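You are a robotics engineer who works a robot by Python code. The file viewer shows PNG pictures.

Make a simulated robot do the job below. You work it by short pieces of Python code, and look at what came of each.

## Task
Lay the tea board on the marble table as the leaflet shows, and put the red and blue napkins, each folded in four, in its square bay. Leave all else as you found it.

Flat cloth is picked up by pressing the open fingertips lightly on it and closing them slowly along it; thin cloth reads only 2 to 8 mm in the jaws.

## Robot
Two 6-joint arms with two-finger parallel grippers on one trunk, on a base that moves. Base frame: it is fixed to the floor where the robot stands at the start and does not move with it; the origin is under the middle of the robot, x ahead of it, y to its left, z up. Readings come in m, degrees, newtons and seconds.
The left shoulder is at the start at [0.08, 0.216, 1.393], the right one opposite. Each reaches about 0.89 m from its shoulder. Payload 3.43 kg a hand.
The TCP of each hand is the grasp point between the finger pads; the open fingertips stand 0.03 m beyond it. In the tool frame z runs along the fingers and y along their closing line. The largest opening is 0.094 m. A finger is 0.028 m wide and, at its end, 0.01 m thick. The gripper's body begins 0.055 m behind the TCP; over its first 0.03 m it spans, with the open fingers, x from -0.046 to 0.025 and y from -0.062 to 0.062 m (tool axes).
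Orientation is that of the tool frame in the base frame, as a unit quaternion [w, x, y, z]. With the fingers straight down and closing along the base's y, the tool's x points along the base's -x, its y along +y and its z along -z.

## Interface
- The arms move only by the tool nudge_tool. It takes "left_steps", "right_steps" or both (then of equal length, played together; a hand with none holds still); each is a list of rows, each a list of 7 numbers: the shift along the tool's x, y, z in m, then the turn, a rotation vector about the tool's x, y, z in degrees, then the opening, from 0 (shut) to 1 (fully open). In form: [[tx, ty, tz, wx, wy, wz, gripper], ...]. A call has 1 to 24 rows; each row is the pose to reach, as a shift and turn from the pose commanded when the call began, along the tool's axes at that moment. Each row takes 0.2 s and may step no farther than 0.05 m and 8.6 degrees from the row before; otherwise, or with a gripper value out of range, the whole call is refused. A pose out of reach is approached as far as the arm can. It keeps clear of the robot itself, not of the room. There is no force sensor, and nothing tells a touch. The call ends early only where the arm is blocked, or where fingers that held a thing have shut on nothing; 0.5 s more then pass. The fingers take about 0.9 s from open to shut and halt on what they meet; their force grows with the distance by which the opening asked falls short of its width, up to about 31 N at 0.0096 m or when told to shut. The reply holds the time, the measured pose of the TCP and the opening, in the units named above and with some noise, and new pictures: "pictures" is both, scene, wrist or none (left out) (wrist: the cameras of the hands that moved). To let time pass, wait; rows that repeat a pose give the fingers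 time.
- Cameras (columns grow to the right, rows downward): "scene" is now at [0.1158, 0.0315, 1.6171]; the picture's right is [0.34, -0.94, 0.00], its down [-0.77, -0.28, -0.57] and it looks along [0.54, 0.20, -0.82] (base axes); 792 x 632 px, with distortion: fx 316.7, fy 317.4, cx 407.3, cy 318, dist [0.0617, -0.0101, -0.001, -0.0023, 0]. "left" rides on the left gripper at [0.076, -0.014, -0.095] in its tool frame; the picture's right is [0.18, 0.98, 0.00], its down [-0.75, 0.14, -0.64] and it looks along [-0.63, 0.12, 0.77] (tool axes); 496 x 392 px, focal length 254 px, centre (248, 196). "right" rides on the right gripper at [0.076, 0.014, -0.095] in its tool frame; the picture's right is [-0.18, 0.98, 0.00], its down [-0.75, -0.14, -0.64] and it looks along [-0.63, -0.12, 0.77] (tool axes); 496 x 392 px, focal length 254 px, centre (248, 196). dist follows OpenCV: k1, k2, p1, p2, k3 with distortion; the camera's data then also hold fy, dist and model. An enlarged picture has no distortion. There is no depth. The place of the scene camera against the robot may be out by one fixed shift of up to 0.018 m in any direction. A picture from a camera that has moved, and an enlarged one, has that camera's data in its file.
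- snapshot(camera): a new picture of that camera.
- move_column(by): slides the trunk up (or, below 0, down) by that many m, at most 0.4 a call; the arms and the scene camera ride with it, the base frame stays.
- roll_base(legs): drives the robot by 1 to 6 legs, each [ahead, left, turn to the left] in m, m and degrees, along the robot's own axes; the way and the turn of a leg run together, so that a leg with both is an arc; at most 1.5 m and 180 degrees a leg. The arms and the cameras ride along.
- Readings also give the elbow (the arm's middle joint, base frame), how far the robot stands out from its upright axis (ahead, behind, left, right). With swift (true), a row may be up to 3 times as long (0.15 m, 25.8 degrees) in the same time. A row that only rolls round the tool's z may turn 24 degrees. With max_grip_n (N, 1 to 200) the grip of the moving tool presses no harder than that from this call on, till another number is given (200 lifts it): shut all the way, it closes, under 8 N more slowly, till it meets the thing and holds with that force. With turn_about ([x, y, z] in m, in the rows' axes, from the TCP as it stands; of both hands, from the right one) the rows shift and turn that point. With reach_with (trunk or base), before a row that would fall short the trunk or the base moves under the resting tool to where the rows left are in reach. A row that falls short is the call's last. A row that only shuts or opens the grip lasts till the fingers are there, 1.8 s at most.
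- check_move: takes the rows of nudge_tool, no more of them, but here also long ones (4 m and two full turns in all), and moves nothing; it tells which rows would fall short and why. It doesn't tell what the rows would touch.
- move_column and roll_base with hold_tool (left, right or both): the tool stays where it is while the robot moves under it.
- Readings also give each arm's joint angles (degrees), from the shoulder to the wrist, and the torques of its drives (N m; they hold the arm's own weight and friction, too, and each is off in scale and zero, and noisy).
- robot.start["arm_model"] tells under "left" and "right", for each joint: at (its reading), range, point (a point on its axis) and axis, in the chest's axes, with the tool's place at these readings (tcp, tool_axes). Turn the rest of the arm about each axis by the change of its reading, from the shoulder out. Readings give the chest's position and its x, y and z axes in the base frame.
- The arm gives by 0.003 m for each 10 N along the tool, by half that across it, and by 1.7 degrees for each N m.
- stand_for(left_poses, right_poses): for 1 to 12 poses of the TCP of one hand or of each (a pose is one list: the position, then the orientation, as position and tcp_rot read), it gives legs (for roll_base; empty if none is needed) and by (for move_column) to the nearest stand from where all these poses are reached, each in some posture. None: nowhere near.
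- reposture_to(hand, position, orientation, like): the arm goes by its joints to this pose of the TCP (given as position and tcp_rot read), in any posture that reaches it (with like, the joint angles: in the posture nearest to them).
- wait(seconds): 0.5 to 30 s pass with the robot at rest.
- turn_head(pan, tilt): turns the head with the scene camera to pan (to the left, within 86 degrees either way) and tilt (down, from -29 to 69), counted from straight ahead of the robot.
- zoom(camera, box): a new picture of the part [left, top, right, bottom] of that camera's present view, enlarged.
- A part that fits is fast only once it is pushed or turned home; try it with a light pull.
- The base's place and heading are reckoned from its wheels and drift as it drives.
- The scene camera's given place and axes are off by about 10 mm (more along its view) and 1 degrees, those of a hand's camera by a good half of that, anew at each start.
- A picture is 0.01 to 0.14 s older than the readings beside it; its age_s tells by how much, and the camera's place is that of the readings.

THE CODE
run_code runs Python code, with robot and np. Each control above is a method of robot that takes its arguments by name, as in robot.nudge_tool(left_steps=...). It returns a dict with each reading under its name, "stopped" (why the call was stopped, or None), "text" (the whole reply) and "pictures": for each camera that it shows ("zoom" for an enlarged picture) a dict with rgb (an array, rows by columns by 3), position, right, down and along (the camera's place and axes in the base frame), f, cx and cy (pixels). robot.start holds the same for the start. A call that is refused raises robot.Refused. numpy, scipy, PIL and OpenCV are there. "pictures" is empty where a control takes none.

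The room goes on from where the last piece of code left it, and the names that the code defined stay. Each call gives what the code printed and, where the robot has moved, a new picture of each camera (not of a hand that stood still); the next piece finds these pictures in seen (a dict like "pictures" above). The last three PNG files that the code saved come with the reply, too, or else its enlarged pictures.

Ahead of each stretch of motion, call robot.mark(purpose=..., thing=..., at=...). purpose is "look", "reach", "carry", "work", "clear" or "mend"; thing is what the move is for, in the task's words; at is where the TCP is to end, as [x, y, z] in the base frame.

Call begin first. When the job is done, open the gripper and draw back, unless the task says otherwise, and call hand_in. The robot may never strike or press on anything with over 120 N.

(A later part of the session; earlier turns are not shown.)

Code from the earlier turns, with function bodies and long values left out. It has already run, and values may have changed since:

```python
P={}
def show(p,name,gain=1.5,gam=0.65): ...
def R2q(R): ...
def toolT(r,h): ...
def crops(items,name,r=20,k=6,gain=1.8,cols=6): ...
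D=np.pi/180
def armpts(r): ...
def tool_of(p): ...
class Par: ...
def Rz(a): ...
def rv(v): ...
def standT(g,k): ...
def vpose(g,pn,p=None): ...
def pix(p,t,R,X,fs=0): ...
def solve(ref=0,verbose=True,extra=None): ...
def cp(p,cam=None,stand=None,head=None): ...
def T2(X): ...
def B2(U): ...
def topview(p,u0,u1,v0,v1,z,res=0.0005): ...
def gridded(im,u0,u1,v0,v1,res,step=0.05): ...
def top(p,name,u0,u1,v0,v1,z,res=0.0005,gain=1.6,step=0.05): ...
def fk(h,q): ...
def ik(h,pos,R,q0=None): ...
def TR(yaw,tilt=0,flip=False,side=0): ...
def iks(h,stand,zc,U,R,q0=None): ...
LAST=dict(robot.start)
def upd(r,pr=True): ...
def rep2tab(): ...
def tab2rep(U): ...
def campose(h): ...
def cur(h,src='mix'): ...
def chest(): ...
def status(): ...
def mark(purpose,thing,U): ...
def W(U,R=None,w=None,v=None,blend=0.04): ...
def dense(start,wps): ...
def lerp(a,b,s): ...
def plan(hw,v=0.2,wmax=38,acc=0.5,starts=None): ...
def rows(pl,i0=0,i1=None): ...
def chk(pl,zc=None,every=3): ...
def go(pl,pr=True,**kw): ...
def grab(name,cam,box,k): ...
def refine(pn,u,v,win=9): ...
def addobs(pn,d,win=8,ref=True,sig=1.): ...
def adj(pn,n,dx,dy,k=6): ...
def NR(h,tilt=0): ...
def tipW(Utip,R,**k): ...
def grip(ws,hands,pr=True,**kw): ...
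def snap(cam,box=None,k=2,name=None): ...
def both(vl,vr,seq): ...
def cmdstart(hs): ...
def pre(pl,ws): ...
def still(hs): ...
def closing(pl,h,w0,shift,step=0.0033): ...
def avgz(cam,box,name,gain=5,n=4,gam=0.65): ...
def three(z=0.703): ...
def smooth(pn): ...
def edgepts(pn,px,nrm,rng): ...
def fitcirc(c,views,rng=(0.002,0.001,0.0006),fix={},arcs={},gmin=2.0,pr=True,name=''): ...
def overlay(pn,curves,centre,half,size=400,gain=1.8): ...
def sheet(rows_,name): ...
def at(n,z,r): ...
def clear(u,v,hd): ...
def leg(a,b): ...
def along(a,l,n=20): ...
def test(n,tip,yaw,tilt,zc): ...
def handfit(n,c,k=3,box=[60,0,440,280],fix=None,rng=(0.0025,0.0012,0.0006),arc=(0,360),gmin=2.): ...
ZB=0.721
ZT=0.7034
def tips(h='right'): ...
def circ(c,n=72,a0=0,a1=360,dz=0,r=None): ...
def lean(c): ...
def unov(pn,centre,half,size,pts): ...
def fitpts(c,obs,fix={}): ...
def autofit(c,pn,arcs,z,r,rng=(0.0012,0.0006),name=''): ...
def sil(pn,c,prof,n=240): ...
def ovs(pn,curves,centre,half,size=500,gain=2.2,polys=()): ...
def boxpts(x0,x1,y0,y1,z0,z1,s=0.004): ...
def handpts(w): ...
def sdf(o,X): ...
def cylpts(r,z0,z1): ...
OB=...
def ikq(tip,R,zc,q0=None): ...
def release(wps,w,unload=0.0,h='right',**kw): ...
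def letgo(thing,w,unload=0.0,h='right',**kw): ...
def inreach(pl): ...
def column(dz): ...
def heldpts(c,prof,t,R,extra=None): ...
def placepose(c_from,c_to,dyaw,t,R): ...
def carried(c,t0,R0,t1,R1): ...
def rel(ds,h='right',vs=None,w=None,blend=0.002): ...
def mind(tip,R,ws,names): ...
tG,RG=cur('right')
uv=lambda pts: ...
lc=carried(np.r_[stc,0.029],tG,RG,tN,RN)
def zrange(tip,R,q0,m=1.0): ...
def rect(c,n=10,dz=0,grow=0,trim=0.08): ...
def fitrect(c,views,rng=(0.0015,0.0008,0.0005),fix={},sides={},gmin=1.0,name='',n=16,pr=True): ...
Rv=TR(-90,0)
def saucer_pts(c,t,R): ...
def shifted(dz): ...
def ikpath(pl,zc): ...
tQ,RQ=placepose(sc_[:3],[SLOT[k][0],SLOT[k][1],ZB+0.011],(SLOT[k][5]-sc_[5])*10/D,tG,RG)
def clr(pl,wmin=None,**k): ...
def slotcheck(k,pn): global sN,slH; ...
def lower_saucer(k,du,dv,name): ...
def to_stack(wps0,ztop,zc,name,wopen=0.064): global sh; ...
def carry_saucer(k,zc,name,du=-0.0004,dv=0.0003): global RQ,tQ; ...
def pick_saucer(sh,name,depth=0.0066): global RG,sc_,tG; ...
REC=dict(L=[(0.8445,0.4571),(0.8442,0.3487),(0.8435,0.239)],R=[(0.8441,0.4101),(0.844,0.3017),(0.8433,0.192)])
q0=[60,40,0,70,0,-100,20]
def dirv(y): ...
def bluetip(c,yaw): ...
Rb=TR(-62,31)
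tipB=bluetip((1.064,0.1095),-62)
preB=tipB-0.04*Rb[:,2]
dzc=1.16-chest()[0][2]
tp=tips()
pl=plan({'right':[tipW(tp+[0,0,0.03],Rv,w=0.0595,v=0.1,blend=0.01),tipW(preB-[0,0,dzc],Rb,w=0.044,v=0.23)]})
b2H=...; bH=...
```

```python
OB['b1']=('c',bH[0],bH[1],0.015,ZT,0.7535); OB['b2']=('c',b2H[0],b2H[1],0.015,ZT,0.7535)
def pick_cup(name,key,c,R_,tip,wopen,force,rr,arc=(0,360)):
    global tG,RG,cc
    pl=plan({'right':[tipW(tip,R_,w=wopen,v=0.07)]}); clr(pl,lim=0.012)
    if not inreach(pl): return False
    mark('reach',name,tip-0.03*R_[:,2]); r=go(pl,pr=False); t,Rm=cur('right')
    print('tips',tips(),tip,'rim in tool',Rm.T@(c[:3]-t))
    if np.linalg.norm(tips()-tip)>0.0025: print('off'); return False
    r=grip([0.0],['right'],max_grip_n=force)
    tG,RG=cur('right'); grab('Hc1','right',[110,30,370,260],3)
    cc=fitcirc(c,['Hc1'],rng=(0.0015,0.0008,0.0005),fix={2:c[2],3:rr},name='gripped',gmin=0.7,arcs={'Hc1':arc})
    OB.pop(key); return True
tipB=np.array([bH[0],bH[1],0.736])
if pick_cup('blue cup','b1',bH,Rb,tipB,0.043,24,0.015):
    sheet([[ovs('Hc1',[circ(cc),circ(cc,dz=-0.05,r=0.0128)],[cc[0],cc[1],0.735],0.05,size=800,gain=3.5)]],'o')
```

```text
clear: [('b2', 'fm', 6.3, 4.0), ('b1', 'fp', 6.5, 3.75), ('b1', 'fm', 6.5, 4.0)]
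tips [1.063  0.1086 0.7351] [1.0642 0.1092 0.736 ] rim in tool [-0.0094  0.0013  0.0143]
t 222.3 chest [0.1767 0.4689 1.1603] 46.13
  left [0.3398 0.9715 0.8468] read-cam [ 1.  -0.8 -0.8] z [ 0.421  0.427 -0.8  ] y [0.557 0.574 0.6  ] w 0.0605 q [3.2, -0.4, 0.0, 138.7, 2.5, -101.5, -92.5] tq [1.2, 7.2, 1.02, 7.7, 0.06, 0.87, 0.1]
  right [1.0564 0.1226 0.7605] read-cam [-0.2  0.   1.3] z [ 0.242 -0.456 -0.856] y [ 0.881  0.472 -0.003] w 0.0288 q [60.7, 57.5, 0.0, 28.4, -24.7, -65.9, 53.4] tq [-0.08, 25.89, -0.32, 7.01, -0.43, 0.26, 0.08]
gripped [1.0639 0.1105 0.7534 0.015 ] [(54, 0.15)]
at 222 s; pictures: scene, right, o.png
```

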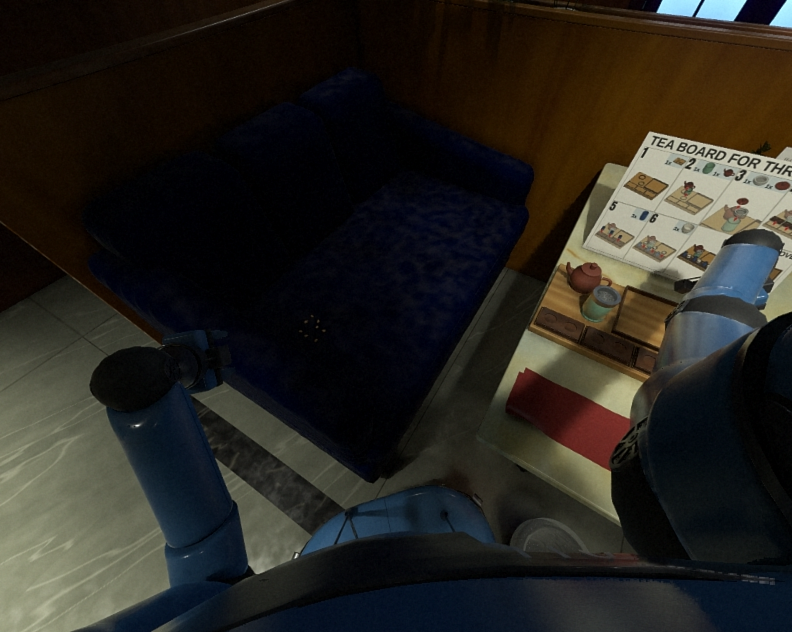

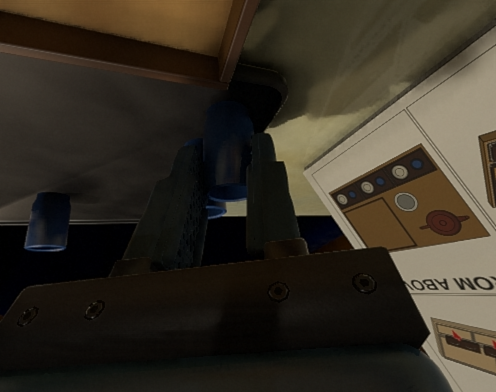

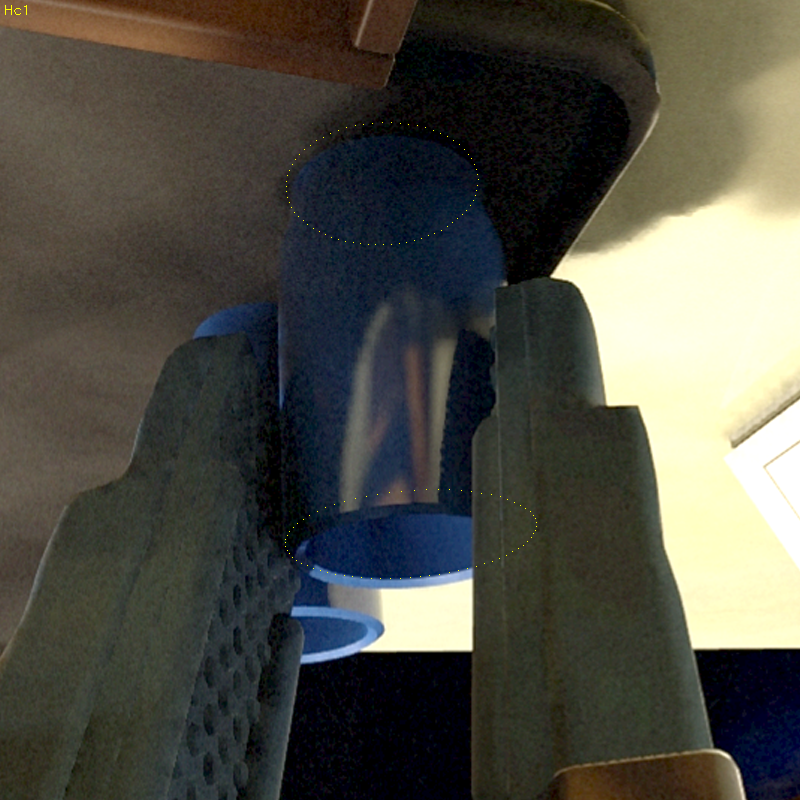

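```python
def centred(c,t,R):
    x=np.array(c,float); y=R[:,1]; x[:3]-=y*((x[:3]-t)@y); x[2]=c[2]; return x
cc0=centred(bH,tG,RG); cc=fitcirc(cc0,['Hc1'],rng=(0.0006,0.0004),fix={2:0.7534,3:0.015},name='gripped',gmin=0.7); print(cc0)
ZR=0.7288
BLUE=[(0,0.015),(-0.02,0.015),(-0.04,0.015),(-0.046,0.0135),(-0.05,0.0128)]
def carry_cup(name,xy,dyaw,mids,prof,hover=0.007,lift=0.045):
    global tQ,RQ,lc
    hgt=-prof[-1][0]; HC=heldpts(cc[:3],prof,tG,RG)
    tQ,RQ=placepose(cc[:3],[xy[0],xy[1],ZR+hgt],dyaw,tG,RG)
    wps=[W(tG+[0,0,lift],RG,v=0.15,blend=0.015)]+mids(tQ,RQ)+[W(tQ+[0,0,hover],RQ,v=0.06)]
    pl=plan({'right':wps}); clr(pl,held=HC,lim=0.015); o=ikpath(pl,chest()[0][2])
    if not inreach(pl): return False
    mark('carry',name,tQ); r=go(pl); cupcheck(xy,prof,'Hc2'); return True
def cupcheck(xy,prof,pn,fit=True):
    global lc,rc
    grab(pn,'right',[110,20,370,260],3); hgt=-prof[-1][0]
    tN,RN=cur('right'); lc=carried(cc,tG,RG,tN,RN); print('rim',lc[:3],'foot z',lc[2]-hgt,lean(lc))
    rc=np.array([xy[0],xy[1],0.7318,0.0145]); yaw=np.degrees(np.arctan2(-RN[1,0],-RN[0,0]))
    if fit: rc=fitcirc(rc,[pn],rng=(0.001,0.0006),fix={2:0.7318,3:0.0145},name='recess',gmin=0.6,arcs={pn:(yaw+180-70,yaw+180+70)})
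    sheet([[ovs(pn,[circ(lc),circ(lc,dz=-hgt,r=prof[-1][1]),circ(rc)],[xy[0],xy[1],ZR+hgt*0.45],0.05,size=1000,gain=3)]],'o')
carry_cup('blue cup into the left recess',REC['L'][0],68,lambda tQ,RQ:[W([0.86,0.27,tQ[2]+0.022],Rz(-12*D)@RQ,v=0.23,blend=0.07),W(tQ+[0,0,0.022],RQ,v=0.2,blend=0.01)],BLUE,lift=0.05)
```

```text
gripped [1.0635 0.1098 0.7534 0.015 ] [(45, 0.11)]
[1.0637 0.109  0.7534 0.015 ]
  clear: [('trayfloor', 'held', -0.0, 0.0), ('trayF', 'held', 3.8, 0.0), ('s1', 'held', 3.8, 16.0), ('table', 'held', 4.7, 0.0), ('b2', 'fm', 6.3, 0.0), ('trayL', 'held', 10.3, 0.0), ('b2', 'held', 12.9, 0.0), ('board', 'held', 14.8, 16.0)]
  ik: worst e 0.0 J6 -100.0 J4 min 31.0 elbow z 0.803 J1 35.0 61.0 J7 -4.0 52.0 16 rows
t 226.0 chest [0.1766 0.4688 1.1603] 46.13
  left [0.3397 0.9716 0.8468] read-cam [ 1.  -0.8 -0.8] z [ 0.422  0.427 -0.8  ] y [0.557 0.574 0.6  ] w 0.0605 q [3.2, -0.4, 0.0, 138.7, 2.5, -101.5, -92.5] tq [0.88, 7.7, 0.7, 7.54, 0.09, 0.95, 0.05]
  right [0.8306 0.4561 0.7929] read-cam [-0.  -0.2  1.3] z [ 0.512  0.049 -0.857] y [-0.102  0.995 -0.004] w 0.0288 q [34.6, 5.6, 0.0, 122.5, -3.2, -97.3, 4.3] tq [-0.57, 10.47, -0.34, 6.34, -0.12, 0.6, 0.11]
  err right [ 0.6  0.7 -0. ] [-0.09  0.11 -0.34]
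rim [0.8451 0.4577 0.7857] foot z 0.7357417429276244 [0.1 0.1]
recess [0.8442 0.4582 0.7318 0.0145] [(72, 0.08)]
at 226 s; pictures: scene, right, o.png
```

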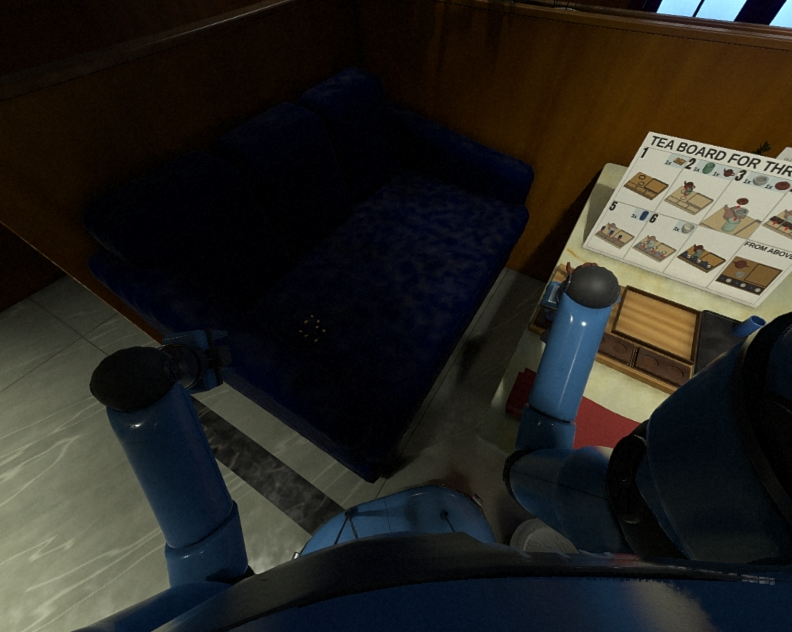

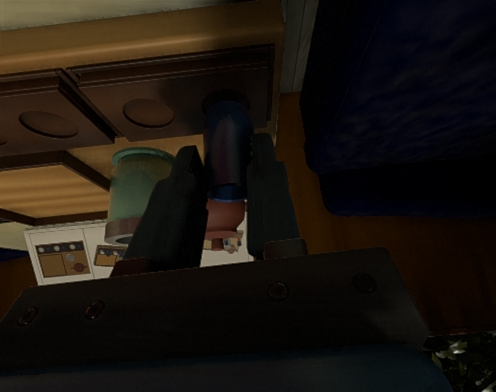

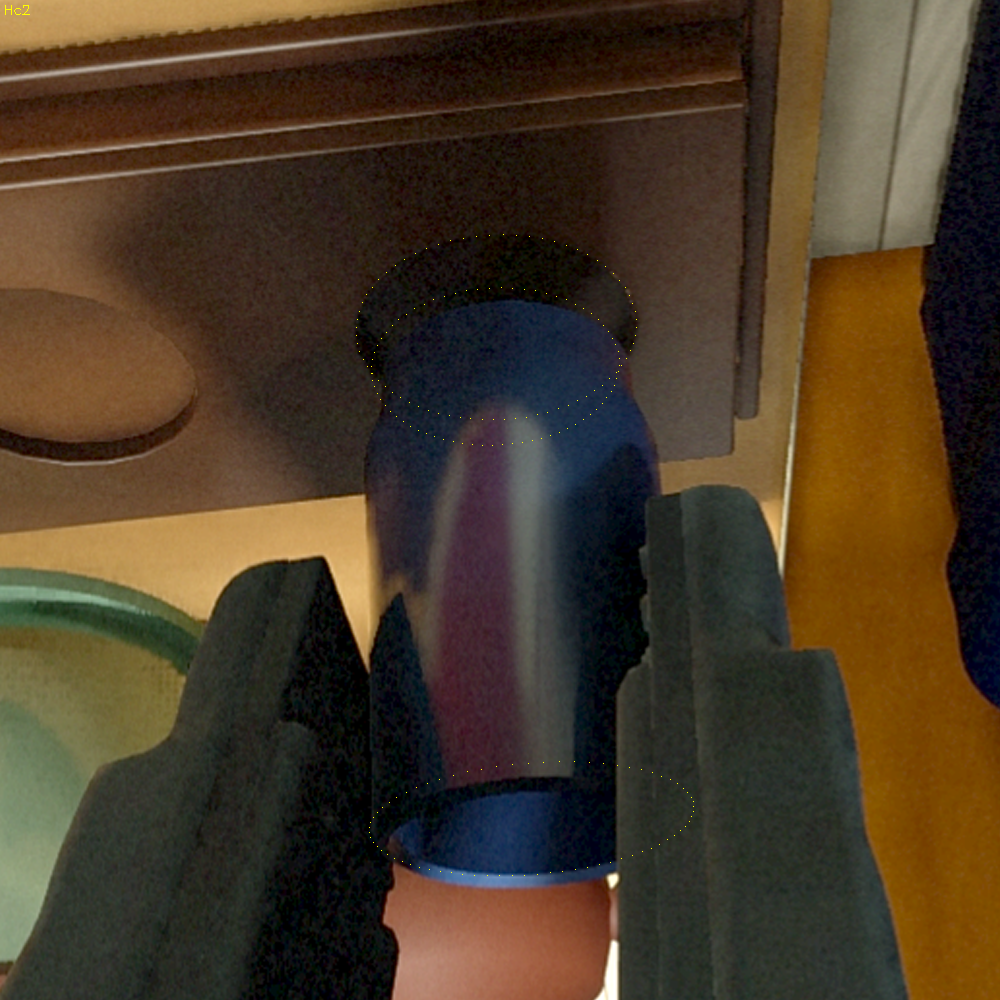

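```python
def footfit(pn,prof,dz0=0.0):
    tN,RN=cur('right'); yaw=np.degrees(np.arctan2(-RN[1,0],-RN[0,0])); hgt=-prof[-1][0]
    f=np.array([lc[0],lc[1],lc[2]-hgt+dz0,prof[-1][1]])
    return fitcirc(f,[pn],rng=(0.0015,0.0007,0.0004),fix={2:f[2],3:f[3]},name='foot',gmin=0.6,arcs={pn:(yaw+180-65,yaw+180+65)})
uv=lambda pts:unov('Hc2',[REC['L'][0][0],REC['L'][0][1],ZR+0.0225],0.05,1000,pts)
rm=fitpts(lc[:4],[('Hc2',uv([(375,832),(400,868),(450,883),(520,887),(590,877),(440,790),(520,777),(600,778)]),{})],fix={3:0.015})
ft=footfit('Hc2',BLUE,0.001)
sheet([[ovs('Hc2',[circ(rm),circ(ft),circ(rc)],[rc[0],rc[1],ZR+0.0225],0.05,size=800,gain=3)]],'o')
```

```text
[0.847  0.4576 0.7862 0.015 ]  rms 0.13
foot [0.8458 0.4585 0.7367 0.0128] [(67, 0.03)]
at 226 s; pictures: o.png
```

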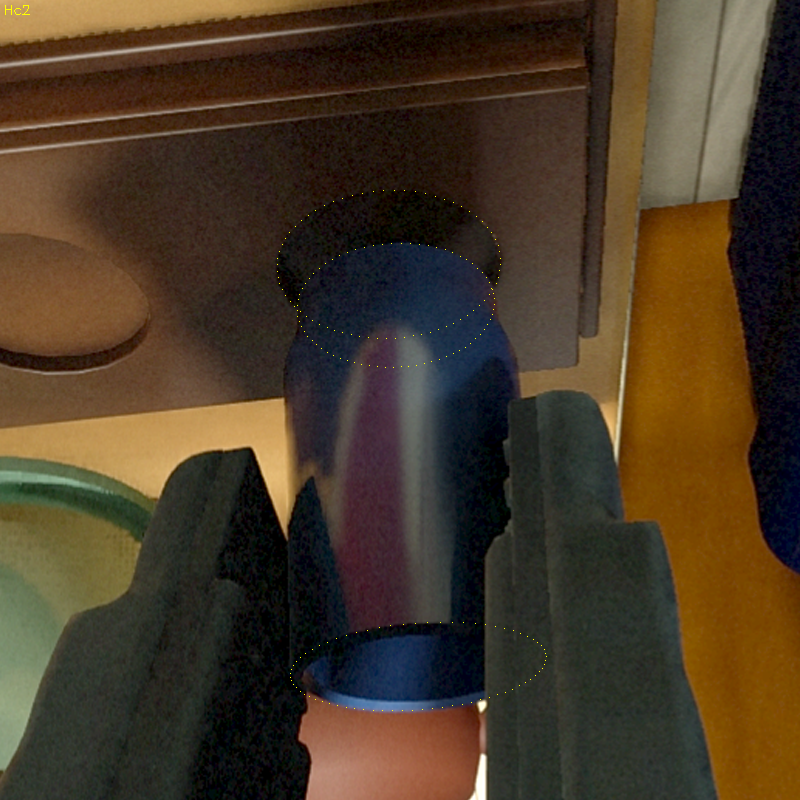

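```python
def lower_cup(name,foot,prof,press=0.0007):
    d=np.array([rc[0]-foot[0],rc[1]-foot[1],0])
    pl=rel([d+[0,0,-0.0015],d+[0,0,ZR-foot[2]-press]],vs=[0.015,0.012],blend=0.001)
    mark('carry',name,pl['path']['right'][-1][0]); r=go(pl); cupcheck(rc[:2],prof,'Hc3',fit=False)
lower_cup('blue cup into the left recess',[0.8462,0.4584,0.7364],BLUE)
```

```text
t 227.2 chest [0.1763 0.4689 1.1604] 46.13
  left [0.3394 0.9716 0.8468] read-cam [ 1.1 -0.8 -0.8] z [ 0.422  0.427 -0.8  ] y [0.557 0.574 0.601] w 0.0605 q [3.2, -0.5, 0.0, 138.7, 2.5, -101.5, -92.5] tq [0.95, 7.26, 0.96, 7.61, 0.03, 0.93, 0.02]
  right [0.8283 0.4559 0.7853] read-cam [ 0.1 -0.2  1.3] z [ 0.514  0.048 -0.856] y [-0.101  0.995 -0.005] w 0.0288 q [34.5, 4.6, 0.0, 122.0, -3.3, -95.8, 4.4] tq [-0.42, 9.78, -0.27, 6.07, -0.05, 0.27, 0.09]
  err right [-0.3  0.1  0.7] [-0.06 -0.11 -0.03]
rim [0.8429 0.4576 0.7782] foot z 0.7281984914703359 [0.  0.1]
at 227 s; pictures: scene, right, o.png
```

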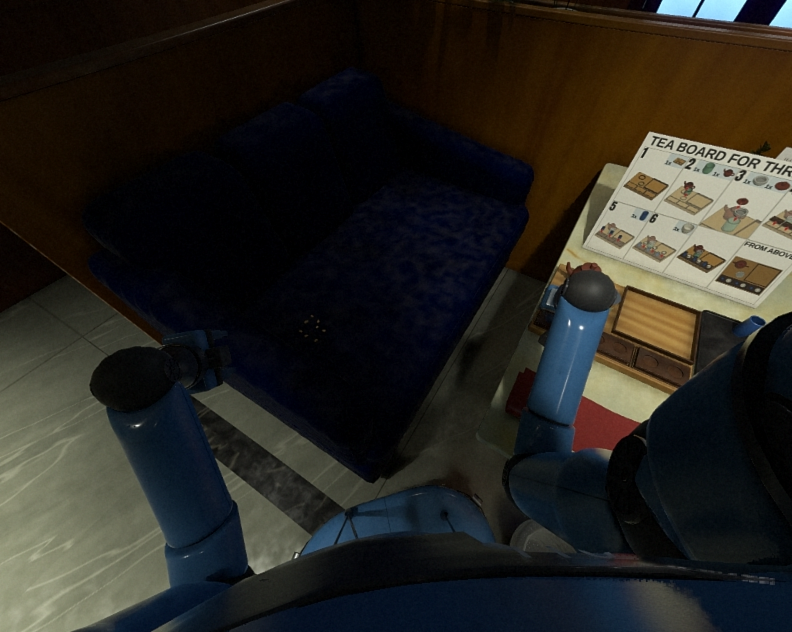

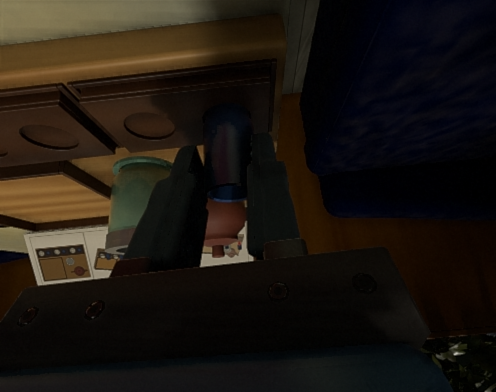

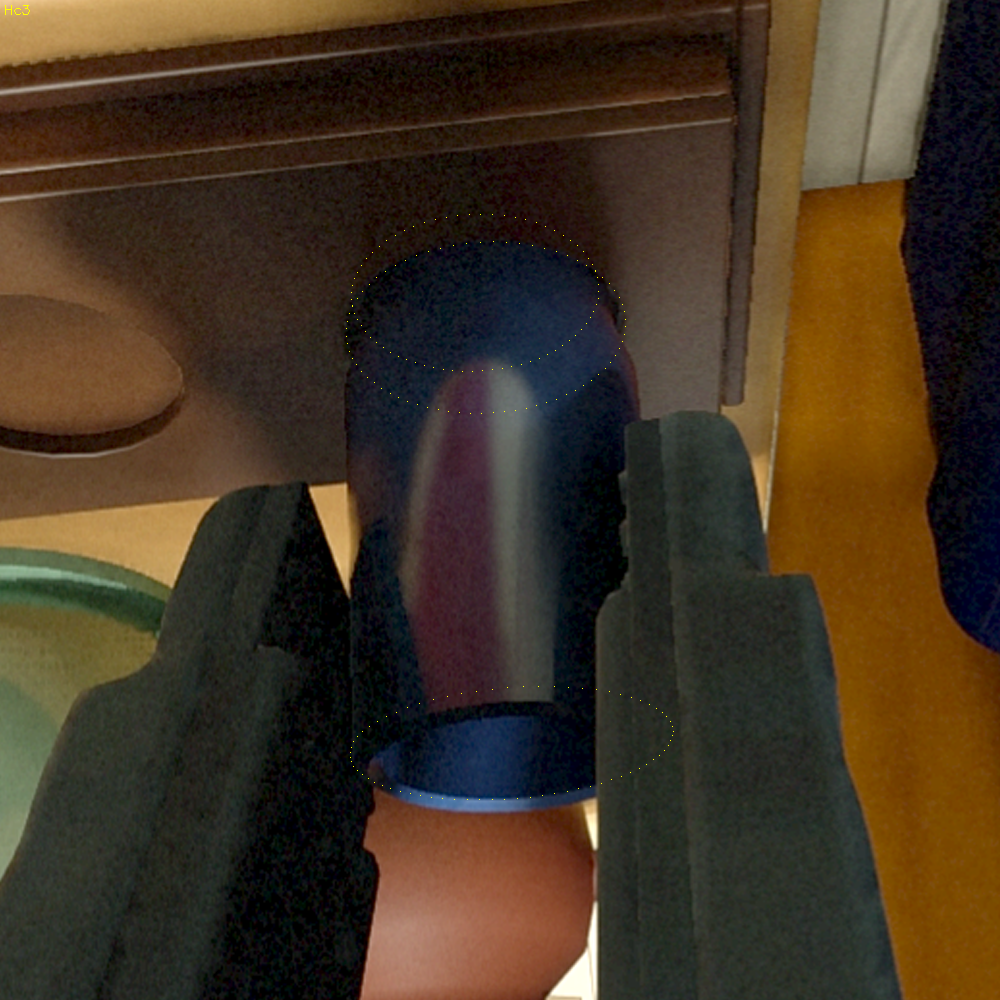

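```python
OB['B1']=('c',0.8442,0.4582,0.015,ZR,0.7788)
def to_cup(name,c,R_,tip,wopen,wrel,wps0,rr,back=0.04):
    letgo('cup',wrel)
    pre_=tip-back*R_[:,2]; t,Rm=cur('right')
    pl=plan({'right':wps0(tips(),Rm)+[tipW(pre_,R_,w=wopen,v=0.2)]}); clr(pl,lim=0.015); ikpath(pl,chest()[0][2])
    if not inreach(pl): return
    mark('reach',name,pre_-0.03*R_[:,2]); r=go(pl)
    grab('Hb','right',[60,0,440,260],3)
    cH=fitcirc(c,['Hb'],rng=(0.0015,0.0008,0.0005),fix={2:c[2],3:rr},name=name,gmin=0.7)
    sheet([[ovs('Hb',[circ(cH)],[c[0],c[1],c[2]-0.015],0.06,size=700,gain=3)]],'o')
    avgz('scene',[515,270,695,400],'z2',gain=2.4,n=3)
    return cH
Rb=TR(-27,26); tipB=np.array([b2H[0],b2H[1],0.7355])+0.003*dirv(-27)
cH=to_cup('blue cup',b2H,Rb,tipB,0.05,0.046,lambda tp,Rm:[tipW(tp+[-0.012,0,0.042],Rm,w=0.048,v=0.15,blend=0.014),tipW([0.875,0.30,0.812],TR(-8,29),w=0.05,v=0.23,blend=0.06)],0.015)
```

```text
clear: [('B1', 'fp', 7.3, 0.0), ('B1', 'fm', 8.6, 0.5)]
  ik: worst e 0.0 J6 -106.0 J4 min 52.0 elbow z 0.802 J1 34.0 71.0 J7 -1.0 5.0 15 rows
t 231.3 chest [0.1765 0.4688 1.1603] 46.13
  left [0.3396 0.9716 0.8468] read-cam [ 1.1 -0.9 -0.9] z [ 0.421  0.427 -0.8  ] y [0.557 0.574 0.6  ] w 0.0605 q [3.2, -0.5, 0.0, 138.7, 2.5, -101.5, -92.5] tq [1.09, 7.86, 0.85, 7.53, 0.05, 0.91, 0.05]
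  right [1.0329 0.0804 0.797 ] read-cam [-0.  -0.2  1.2] z [ 0.391 -0.198 -0.899] y [ 0.448  0.894 -0.002] w 0.0486 q [70.5, 50.2, 0.0, 51.1, -1.2, -75.4, 2.2] tq [0.01, 24.99, -0.31, 7.3, 0.0, 0.49, 0.05]
  err right [ 1.3  0.3 -1.4] [-0.11  0.07  0.4 ]
blue cup [1.0559 0.068  0.7534 0.015 ] [(69, 0.14)]
at 231 s; pictures: scene, right, o.png, z2.png
```

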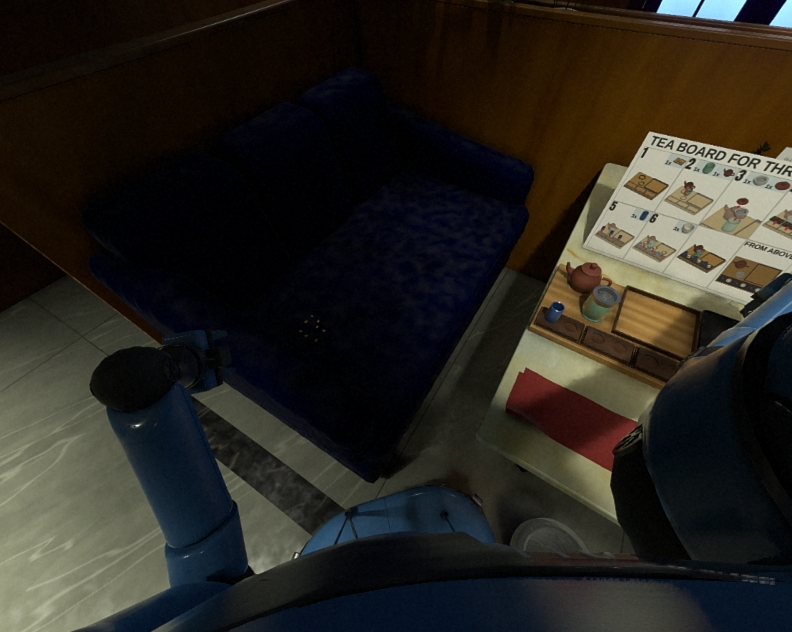

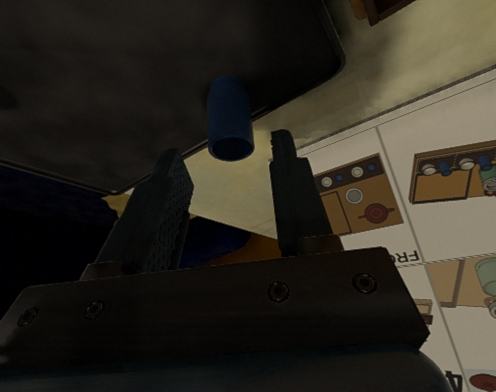

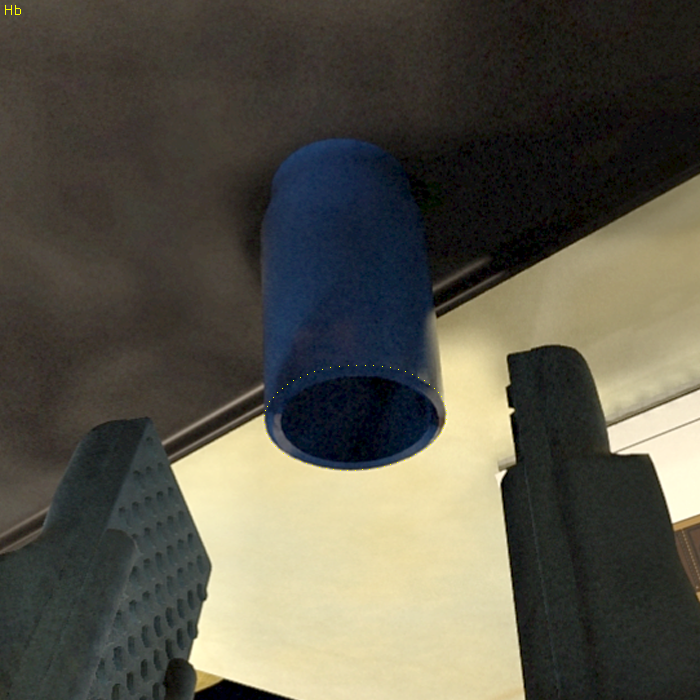

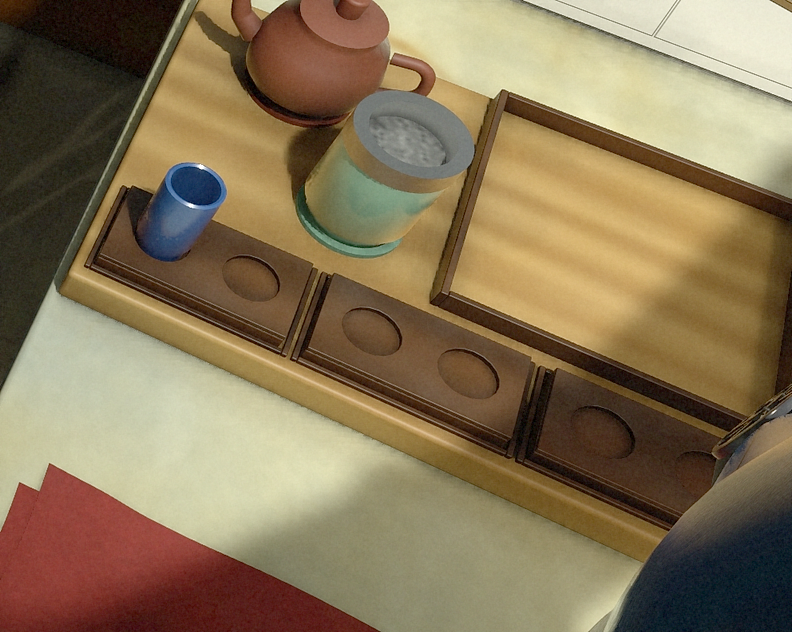

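```python
c_in=np.array([(cH[0]+b2H[0])/2,(cH[1]+b2H[1])/2,0.7534,0.015])
tipB=np.array([c_in[0],c_in[1],0.736])+0.003*dirv(-27)
if pick_cup('blue cup','b2',c_in,Rb,tipB,0.046,24,0.015) and 0.027<LAST['right_width']<0.031:
    cc=centred(c_in,tG,RG); print(cc)
    if carry_cup('blue cup into the left recess',(0.844,0.3493),24,lambda tQ,RQ:[W([0.862,0.26,tQ[2]+0.022],Rz(-5*D)@RQ,v=0.23,blend=0.05),W(tQ+[0,0,0.022],RQ,v=0.2,blend=0.01)],BLUE,lift=0.048):
        ft=footfit('Hc2',BLUE,0.0003)
```

```text
clear: [('b2', 'fm', 7.9, 4.0), ('b2', 'fp', 8.1, 4.0)]
tips [1.0589 0.0665 0.7365] [1.0588 0.0664 0.736 ] rim in tool [-0.0047 -0.0002  0.0135]
t 234.2 chest [0.1764 0.4688 1.1603] 46.13
  left [0.3396 0.9716 0.8468] read-cam [ 1.  -0.8 -0.9] z [ 0.422  0.427 -0.8  ] y [0.557 0.574 0.6  ] w 0.0605 q [3.2, -0.5, 0.0, 138.7, 2.5, -101.5, -92.5] tq [1.14, 7.37, 0.51, 7.42, 0.05, 0.9, 0.03]
  right [1.0472 0.0724 0.7641] read-cam [-0.1 -0.3  1.1] z [ 0.395 -0.197 -0.897] y [0.455 0.89  0.005] w 0.0284 q [70.7, 55.2, 0.0, 35.2, -1.0, -64.3, 2.8] tq [0.07, 24.39, -0.34, 7.3, 0.1, 0.35, 0.02]
gripped [1.0566 0.0676 0.7534 0.015 ] [(64, 0.1)]
[1.0562 0.0679 0.7534 0.015 ]
  clear: [('trayfloor', 'held', -0.0, 0.0), ('s2', 'held', 3.8, 13.0), ('table', 'held', 4.7, 0.0), ('trayF', 'held', 10.9, 0.0), ('board', 'held', 14.8, 13.0)]
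  ik: worst e 0.0 J6 -106.0 J4 min 37.0 elbow z 0.807 J1 50.0 71.0 J7 -5.0 3.0 13 rows
t 237.3 chest [0.1766 0.4689 1.1603] 46.13
  left [0.3397 0.9715 0.8468] read-cam [ 1.  -0.8 -0.9] z [ 0.422  0.427 -0.8  ] y [0.557 0.574 0.6  ] w 0.0605 q [3.2, -0.5, 0.0, 138.7, 2.5, -101.5, -92.5] tq [0.71, 7.59, 0.95, 7.61, 0.03, 0.88, 0.07]
  right [0.8346 0.3503 0.7974] read-cam [ 0.1 -0.1  1.2] z [ 0.436 -0.018 -0.9  ] y [0.052 0.999 0.005] w 0.0284 q [49.8, 8.7, 0.0, 121.3, 0.5, -104.1, -0.4] tq [-0.47, 11.5, -0.28, 5.96, -0.05, 0.51, 0.11]
  err right [0.6 0.5 0.9] [0.04 0.28 0.08]
rim [0.8445 0.3498 0.7866] foot z 0.7366055090058954 [ 0.3 -0. ]
recess [0.8435 0.3495 0.7318 0.0145] [(72, 0.08)]
foot [0.8442 0.3496 0.7369 0.0128] [(72, 0.03)]
at 237 s; pictures: scene, right, o.png
```

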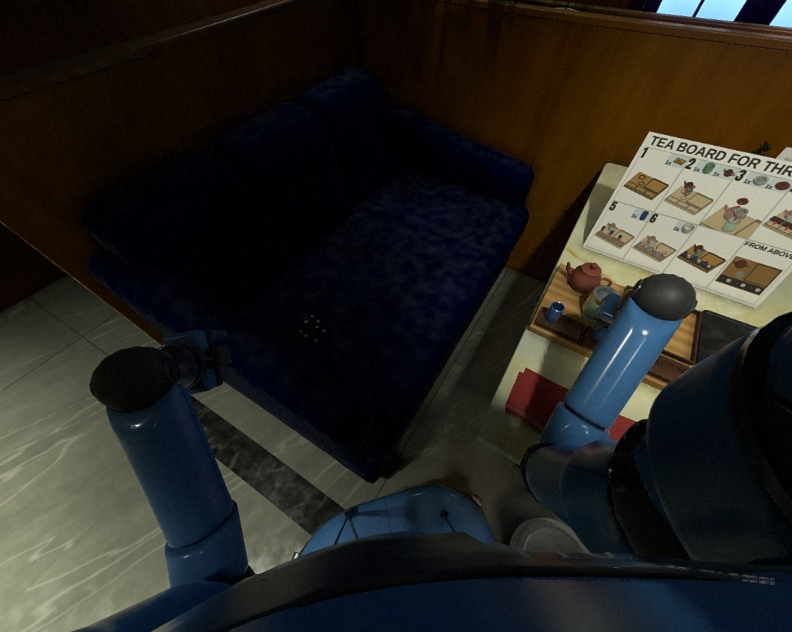

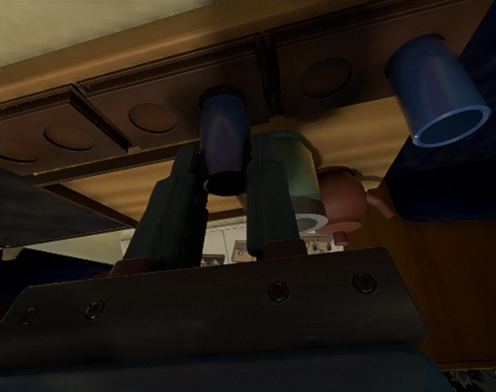

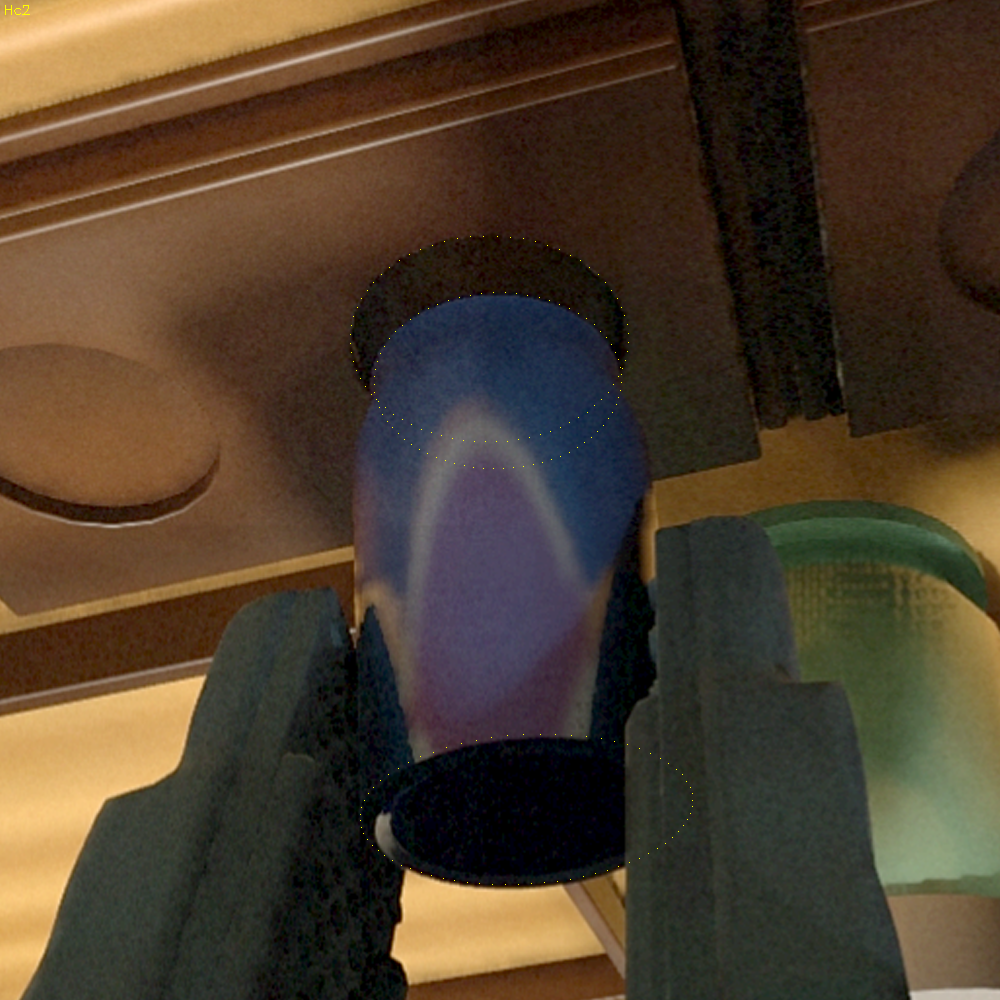

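```python
lower_cup('blue cup into the left recess',[0.8444,0.3496,0.7368],BLUE)
```

```text
t 238.3 chest [0.1764 0.4689 1.1604] 46.13
  left [0.3396 0.9716 0.8468] read-cam [ 1.1 -0.8 -0.8] z [ 0.422  0.427 -0.8  ] y [0.557 0.574 0.6  ] w 0.0605 q [3.2, -0.4, 0.0, 138.7, 2.5, -101.5, -92.5] tq [1.09, 7.45, 0.8, 7.68, 0.03, 0.89, 0.04]
  right [0.834  0.3501 0.789 ] read-cam [-0.  -0.2  1.3] z [ 0.437 -0.019 -0.899] y [0.053 0.999 0.005] w 0.0284 q [49.8, 7.8, 0.0, 120.6, 0.5, -102.5, -0.4] tq [-0.12, 10.01, -0.32, 5.78, 0.13, 0.27, 0.06]
  err right [ 0.3 -0.   0.3] [-0.01 -0.02 -0.03]
rim [0.8439 0.3496 0.7783] foot z 0.7282570089475797 [ 0.3 -0. ]
at 238 s; pictures: scene, right, o.png
```

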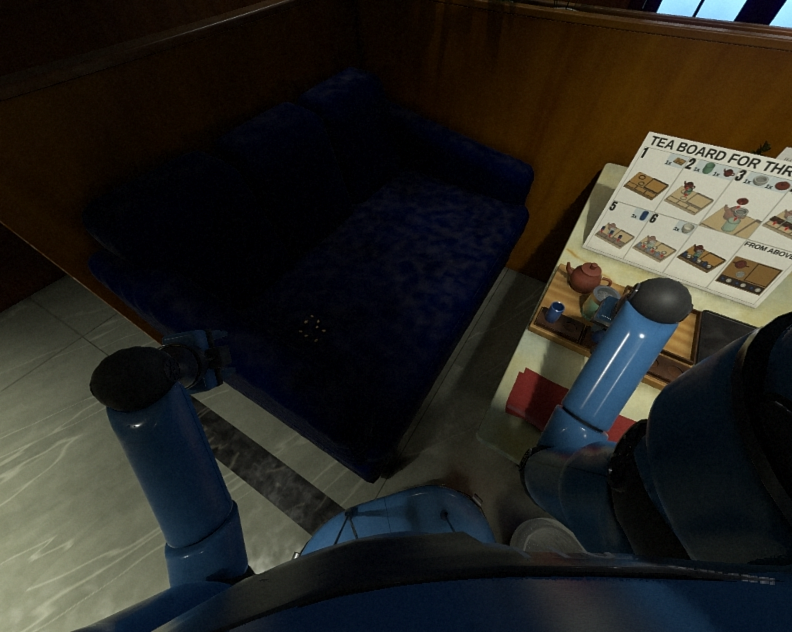

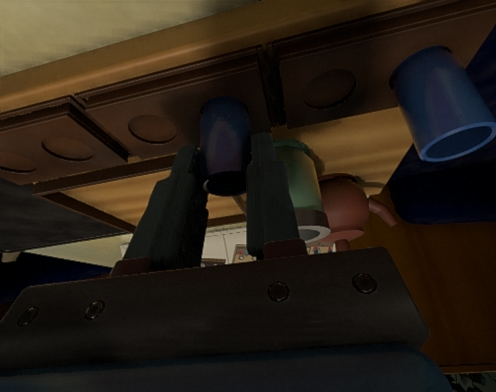

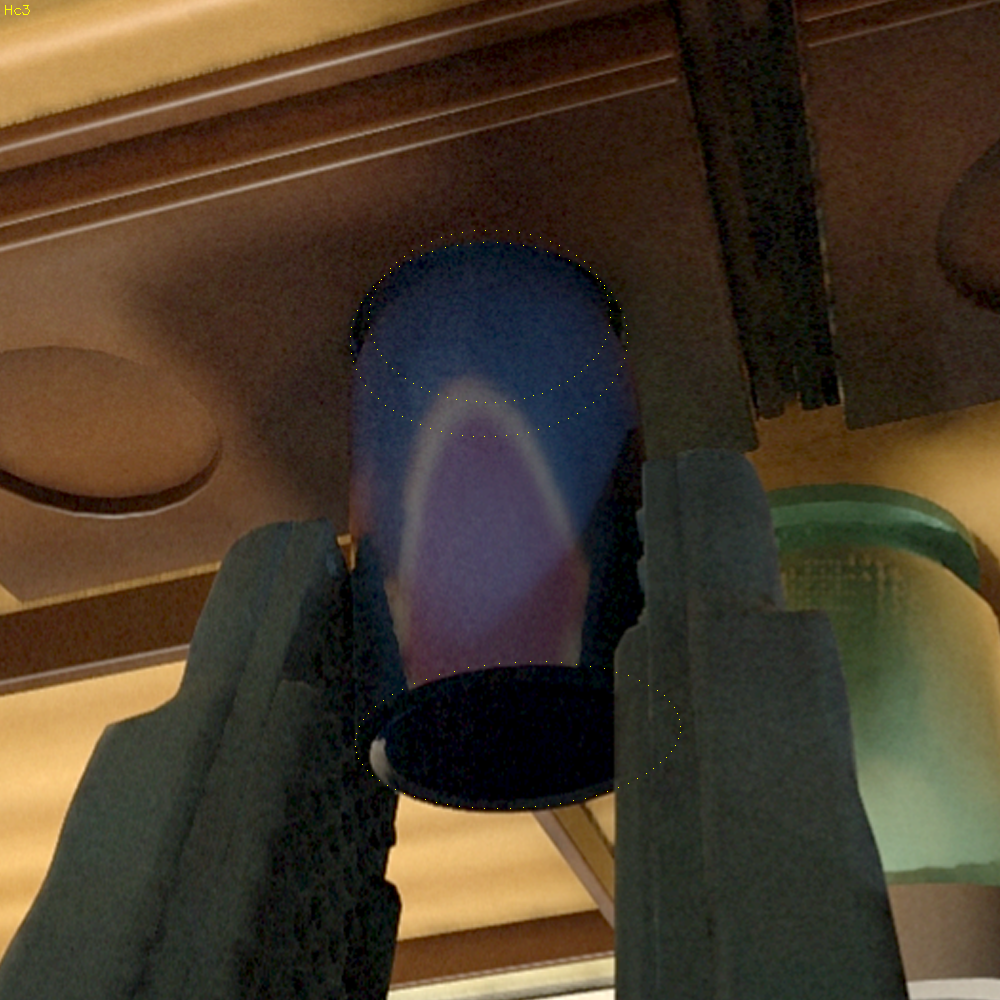

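```python
OB['B2']=('c',0.8437,0.3496,0.015,ZR,0.7788)
Rb=TR(-35,25); tipB=np.array([0.931,-0.0494,0.736])+0.003*dirv(-35)
cH=to_cup('blue cup',np.array([0.931,-0.0494,0.7534,0.015]),Rb,tipB,0.05,0.046,lambda tp,Rm:[tipW(tp+[-0.01,0,0.042],Rm,w=0.048,v=0.15,blend=0.014),tipW([0.895,0.05,0.8],TR(-28,25),w=0.05,v=0.23,blend=0.06)],0.015)
```

```text
clear: [('B2', 'fm', 7.7, 0.0), ('B2', 'fp', 8.2, 0.0)]
  ik: worst e 0.0 J6 -110.0 J4 min 69.0 elbow z 0.807 J1 50.0 85.0 J7 -5.0 -0.0 13 rows
t 242.1 chest [0.1765 0.4689 1.1603] 46.13
  left [0.3396 0.9716 0.8468] read-cam [ 1.1 -0.8 -0.9] z [ 0.422  0.427 -0.8  ] y [0.557 0.574 0.6  ] w 0.0605 q [3.2, -0.5, 0.0, 138.7, 2.5, -101.5, -92.5] tq [0.7, 7.77, 0.64, 7.49, 0.05, 0.89, 0.07]
  right [ 0.908  -0.0347  0.7999] read-cam [-0.1 -0.1  1.2] z [ 0.346 -0.241 -0.907] y [0.575 0.818 0.002] w 0.0486 q [85.0, 41.2, 0.0, 69.0, 1.7, -85.3, -3.5] tq [-0.27, 21.88, -0.38, 7.46, -0.01, 0.46, 0.04]
  err right [-1.3 -0.5  0.5] [ 0.13 -0.04 -0.11]
blue cup [ 0.9311 -0.0492  0.7534  0.015 ] [(64, 0.05)]
at 242 s; pictures: scene, right, o.png, z2.png
```

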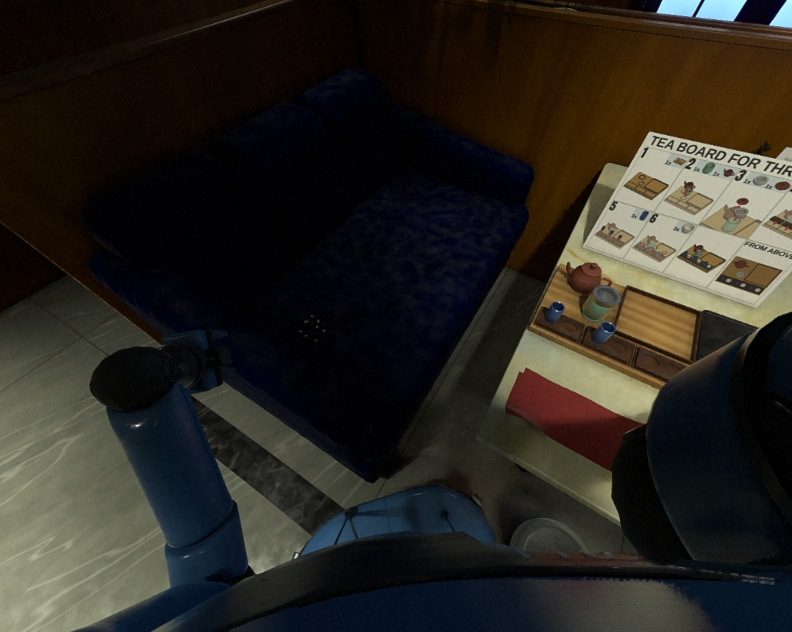

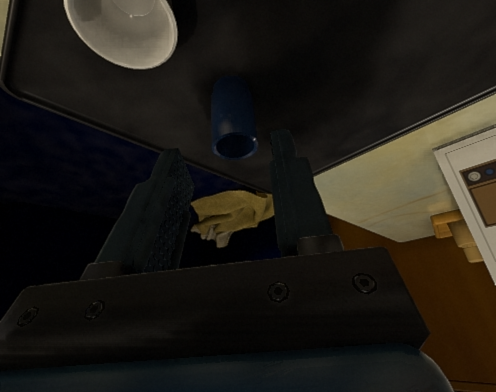

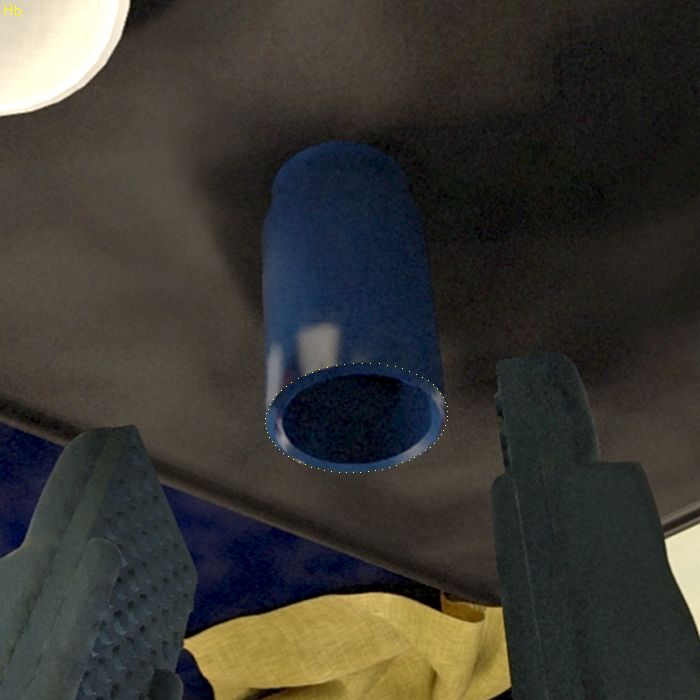

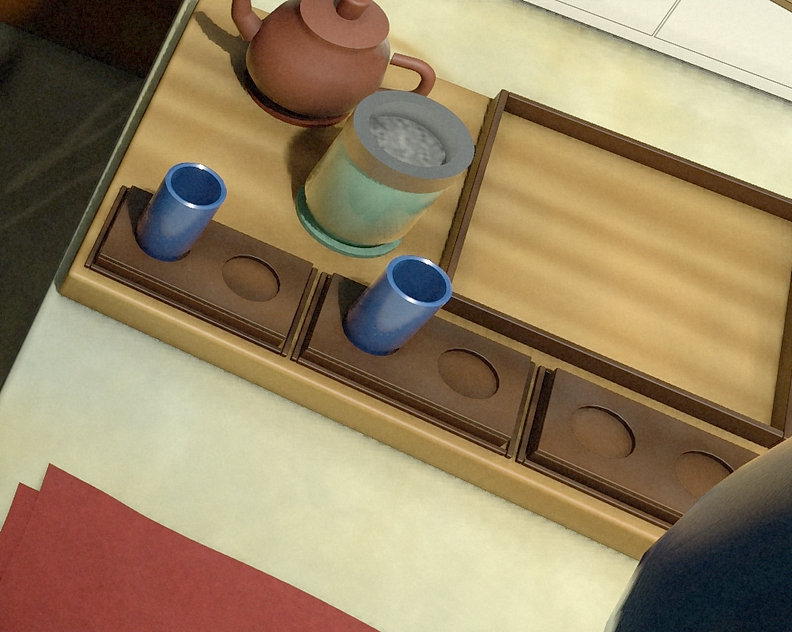

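```python
c_in=np.array([cH[0],cH[1],0.7534,0.015])
tipB=np.array([c_in[0],c_in[1],0.736])+0.003*dirv(-35)
if pick_cup('blue cup','b3',c_in,Rb,tipB,0.046,24,0.015) and 0.027<LAST['right_width']<0.031:
    cc=centred(c_in,tG,RG); print(cc)
    if carry_cup('blue cup into the left recess',(0.843,0.2392),19,lambda tQ,RQ:[W(tQ+[0,0,0.023],RQ,v=0.23,blend=0.012)],BLUE,lift=0.048):
        ft=footfit('Hc2',BLUE,0.0003)
```

```text
clear: [('b3', 'fm', 7.7, 4.0), ('b3', 'fp', 8.3, 4.0)]
tips [ 0.9333 -0.0507  0.7355] [ 0.9336 -0.0509  0.736 ] rim in tool [-0.0051 -0.0001  0.0126]
t 244.8 chest [0.1764 0.4688 1.1603] 46.13
  left [0.3396 0.9716 0.8468] read-cam [ 1.  -0.8 -0.8] z [ 0.422  0.427 -0.8  ] y [0.557 0.574 0.6  ] w 0.0605 q [3.2, -0.5, 0.0, 138.7, 2.5, -101.5, -92.5] tq [1.28, 7.51, 0.65, 7.47, 0.07, 0.91, 0.06]
  right [ 0.9234 -0.0434  0.7624] read-cam [-0.1 -0.1  1.3] z [ 0.34  -0.246 -0.908] y [ 0.575  0.818 -0.007] w 0.0284 q [84.6, 43.6, 0.0, 57.8, 1.1, -76.6, -3.5] tq [-0.28, 22.92, -0.29, 7.1, 0.08, 0.33, 0.06]
gripped [ 0.9312 -0.0496  0.7534  0.015 ] [(55, 0.16)]
[ 0.9312 -0.049   0.7534  0.015 ]
  clear: [('trayfloor', 'held', 0.0, 0.0), ('s3', 'held', 3.8, 11.0), ('table', 'held', 4.7, 0.0), ('board', 'held', 14.8, 11.0)]
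  ik: worst e 0.0 J6 -106.0 J4 min 59.0 elbow z 0.813 J1 63.0 85.0 J7 -4.0 -1.0 11 rows
t 247.4 chest [0.1767 0.4688 1.1603] 46.13
  left [0.3398 0.9714 0.8468] read-cam [ 1.  -0.8 -0.9] z [ 0.421  0.427 -0.8  ] y [0.557 0.574 0.6  ] w 0.0605 q [3.2, -0.5, 0.0, 138.7, 2.5, -101.5, -92.5] tq [1.04, 7.47, 0.85, 7.57, 0.07, 0.89, 0.05]
  right [0.8332 0.2419 0.7946] read-cam [ 0.  -0.1  1.2] z [ 0.403 -0.124 -0.907] y [ 0.279  0.96  -0.007] w 0.0284 q [62.9, 11.5, 0.0, 117.2, -0.2, -103.7, -0.8] tq [0.11, 12.67, -0.36, 6.68, 0.08, 0.42, 0.04]
  err right [-0.6 -0.  -0.2] [-0.08 -0.12 -0.12]
rim [0.8424 0.2391 0.7856] foot z 0.7355953858626403 [-0.1  0.1]
recess [0.8434 0.2398 0.7318 0.0145] [(71, 0.13)]
foot [0.8421 0.239  0.7359 0.0128] [(72, 0.03)]
at 247 s; pictures: scene, right, o.png
```

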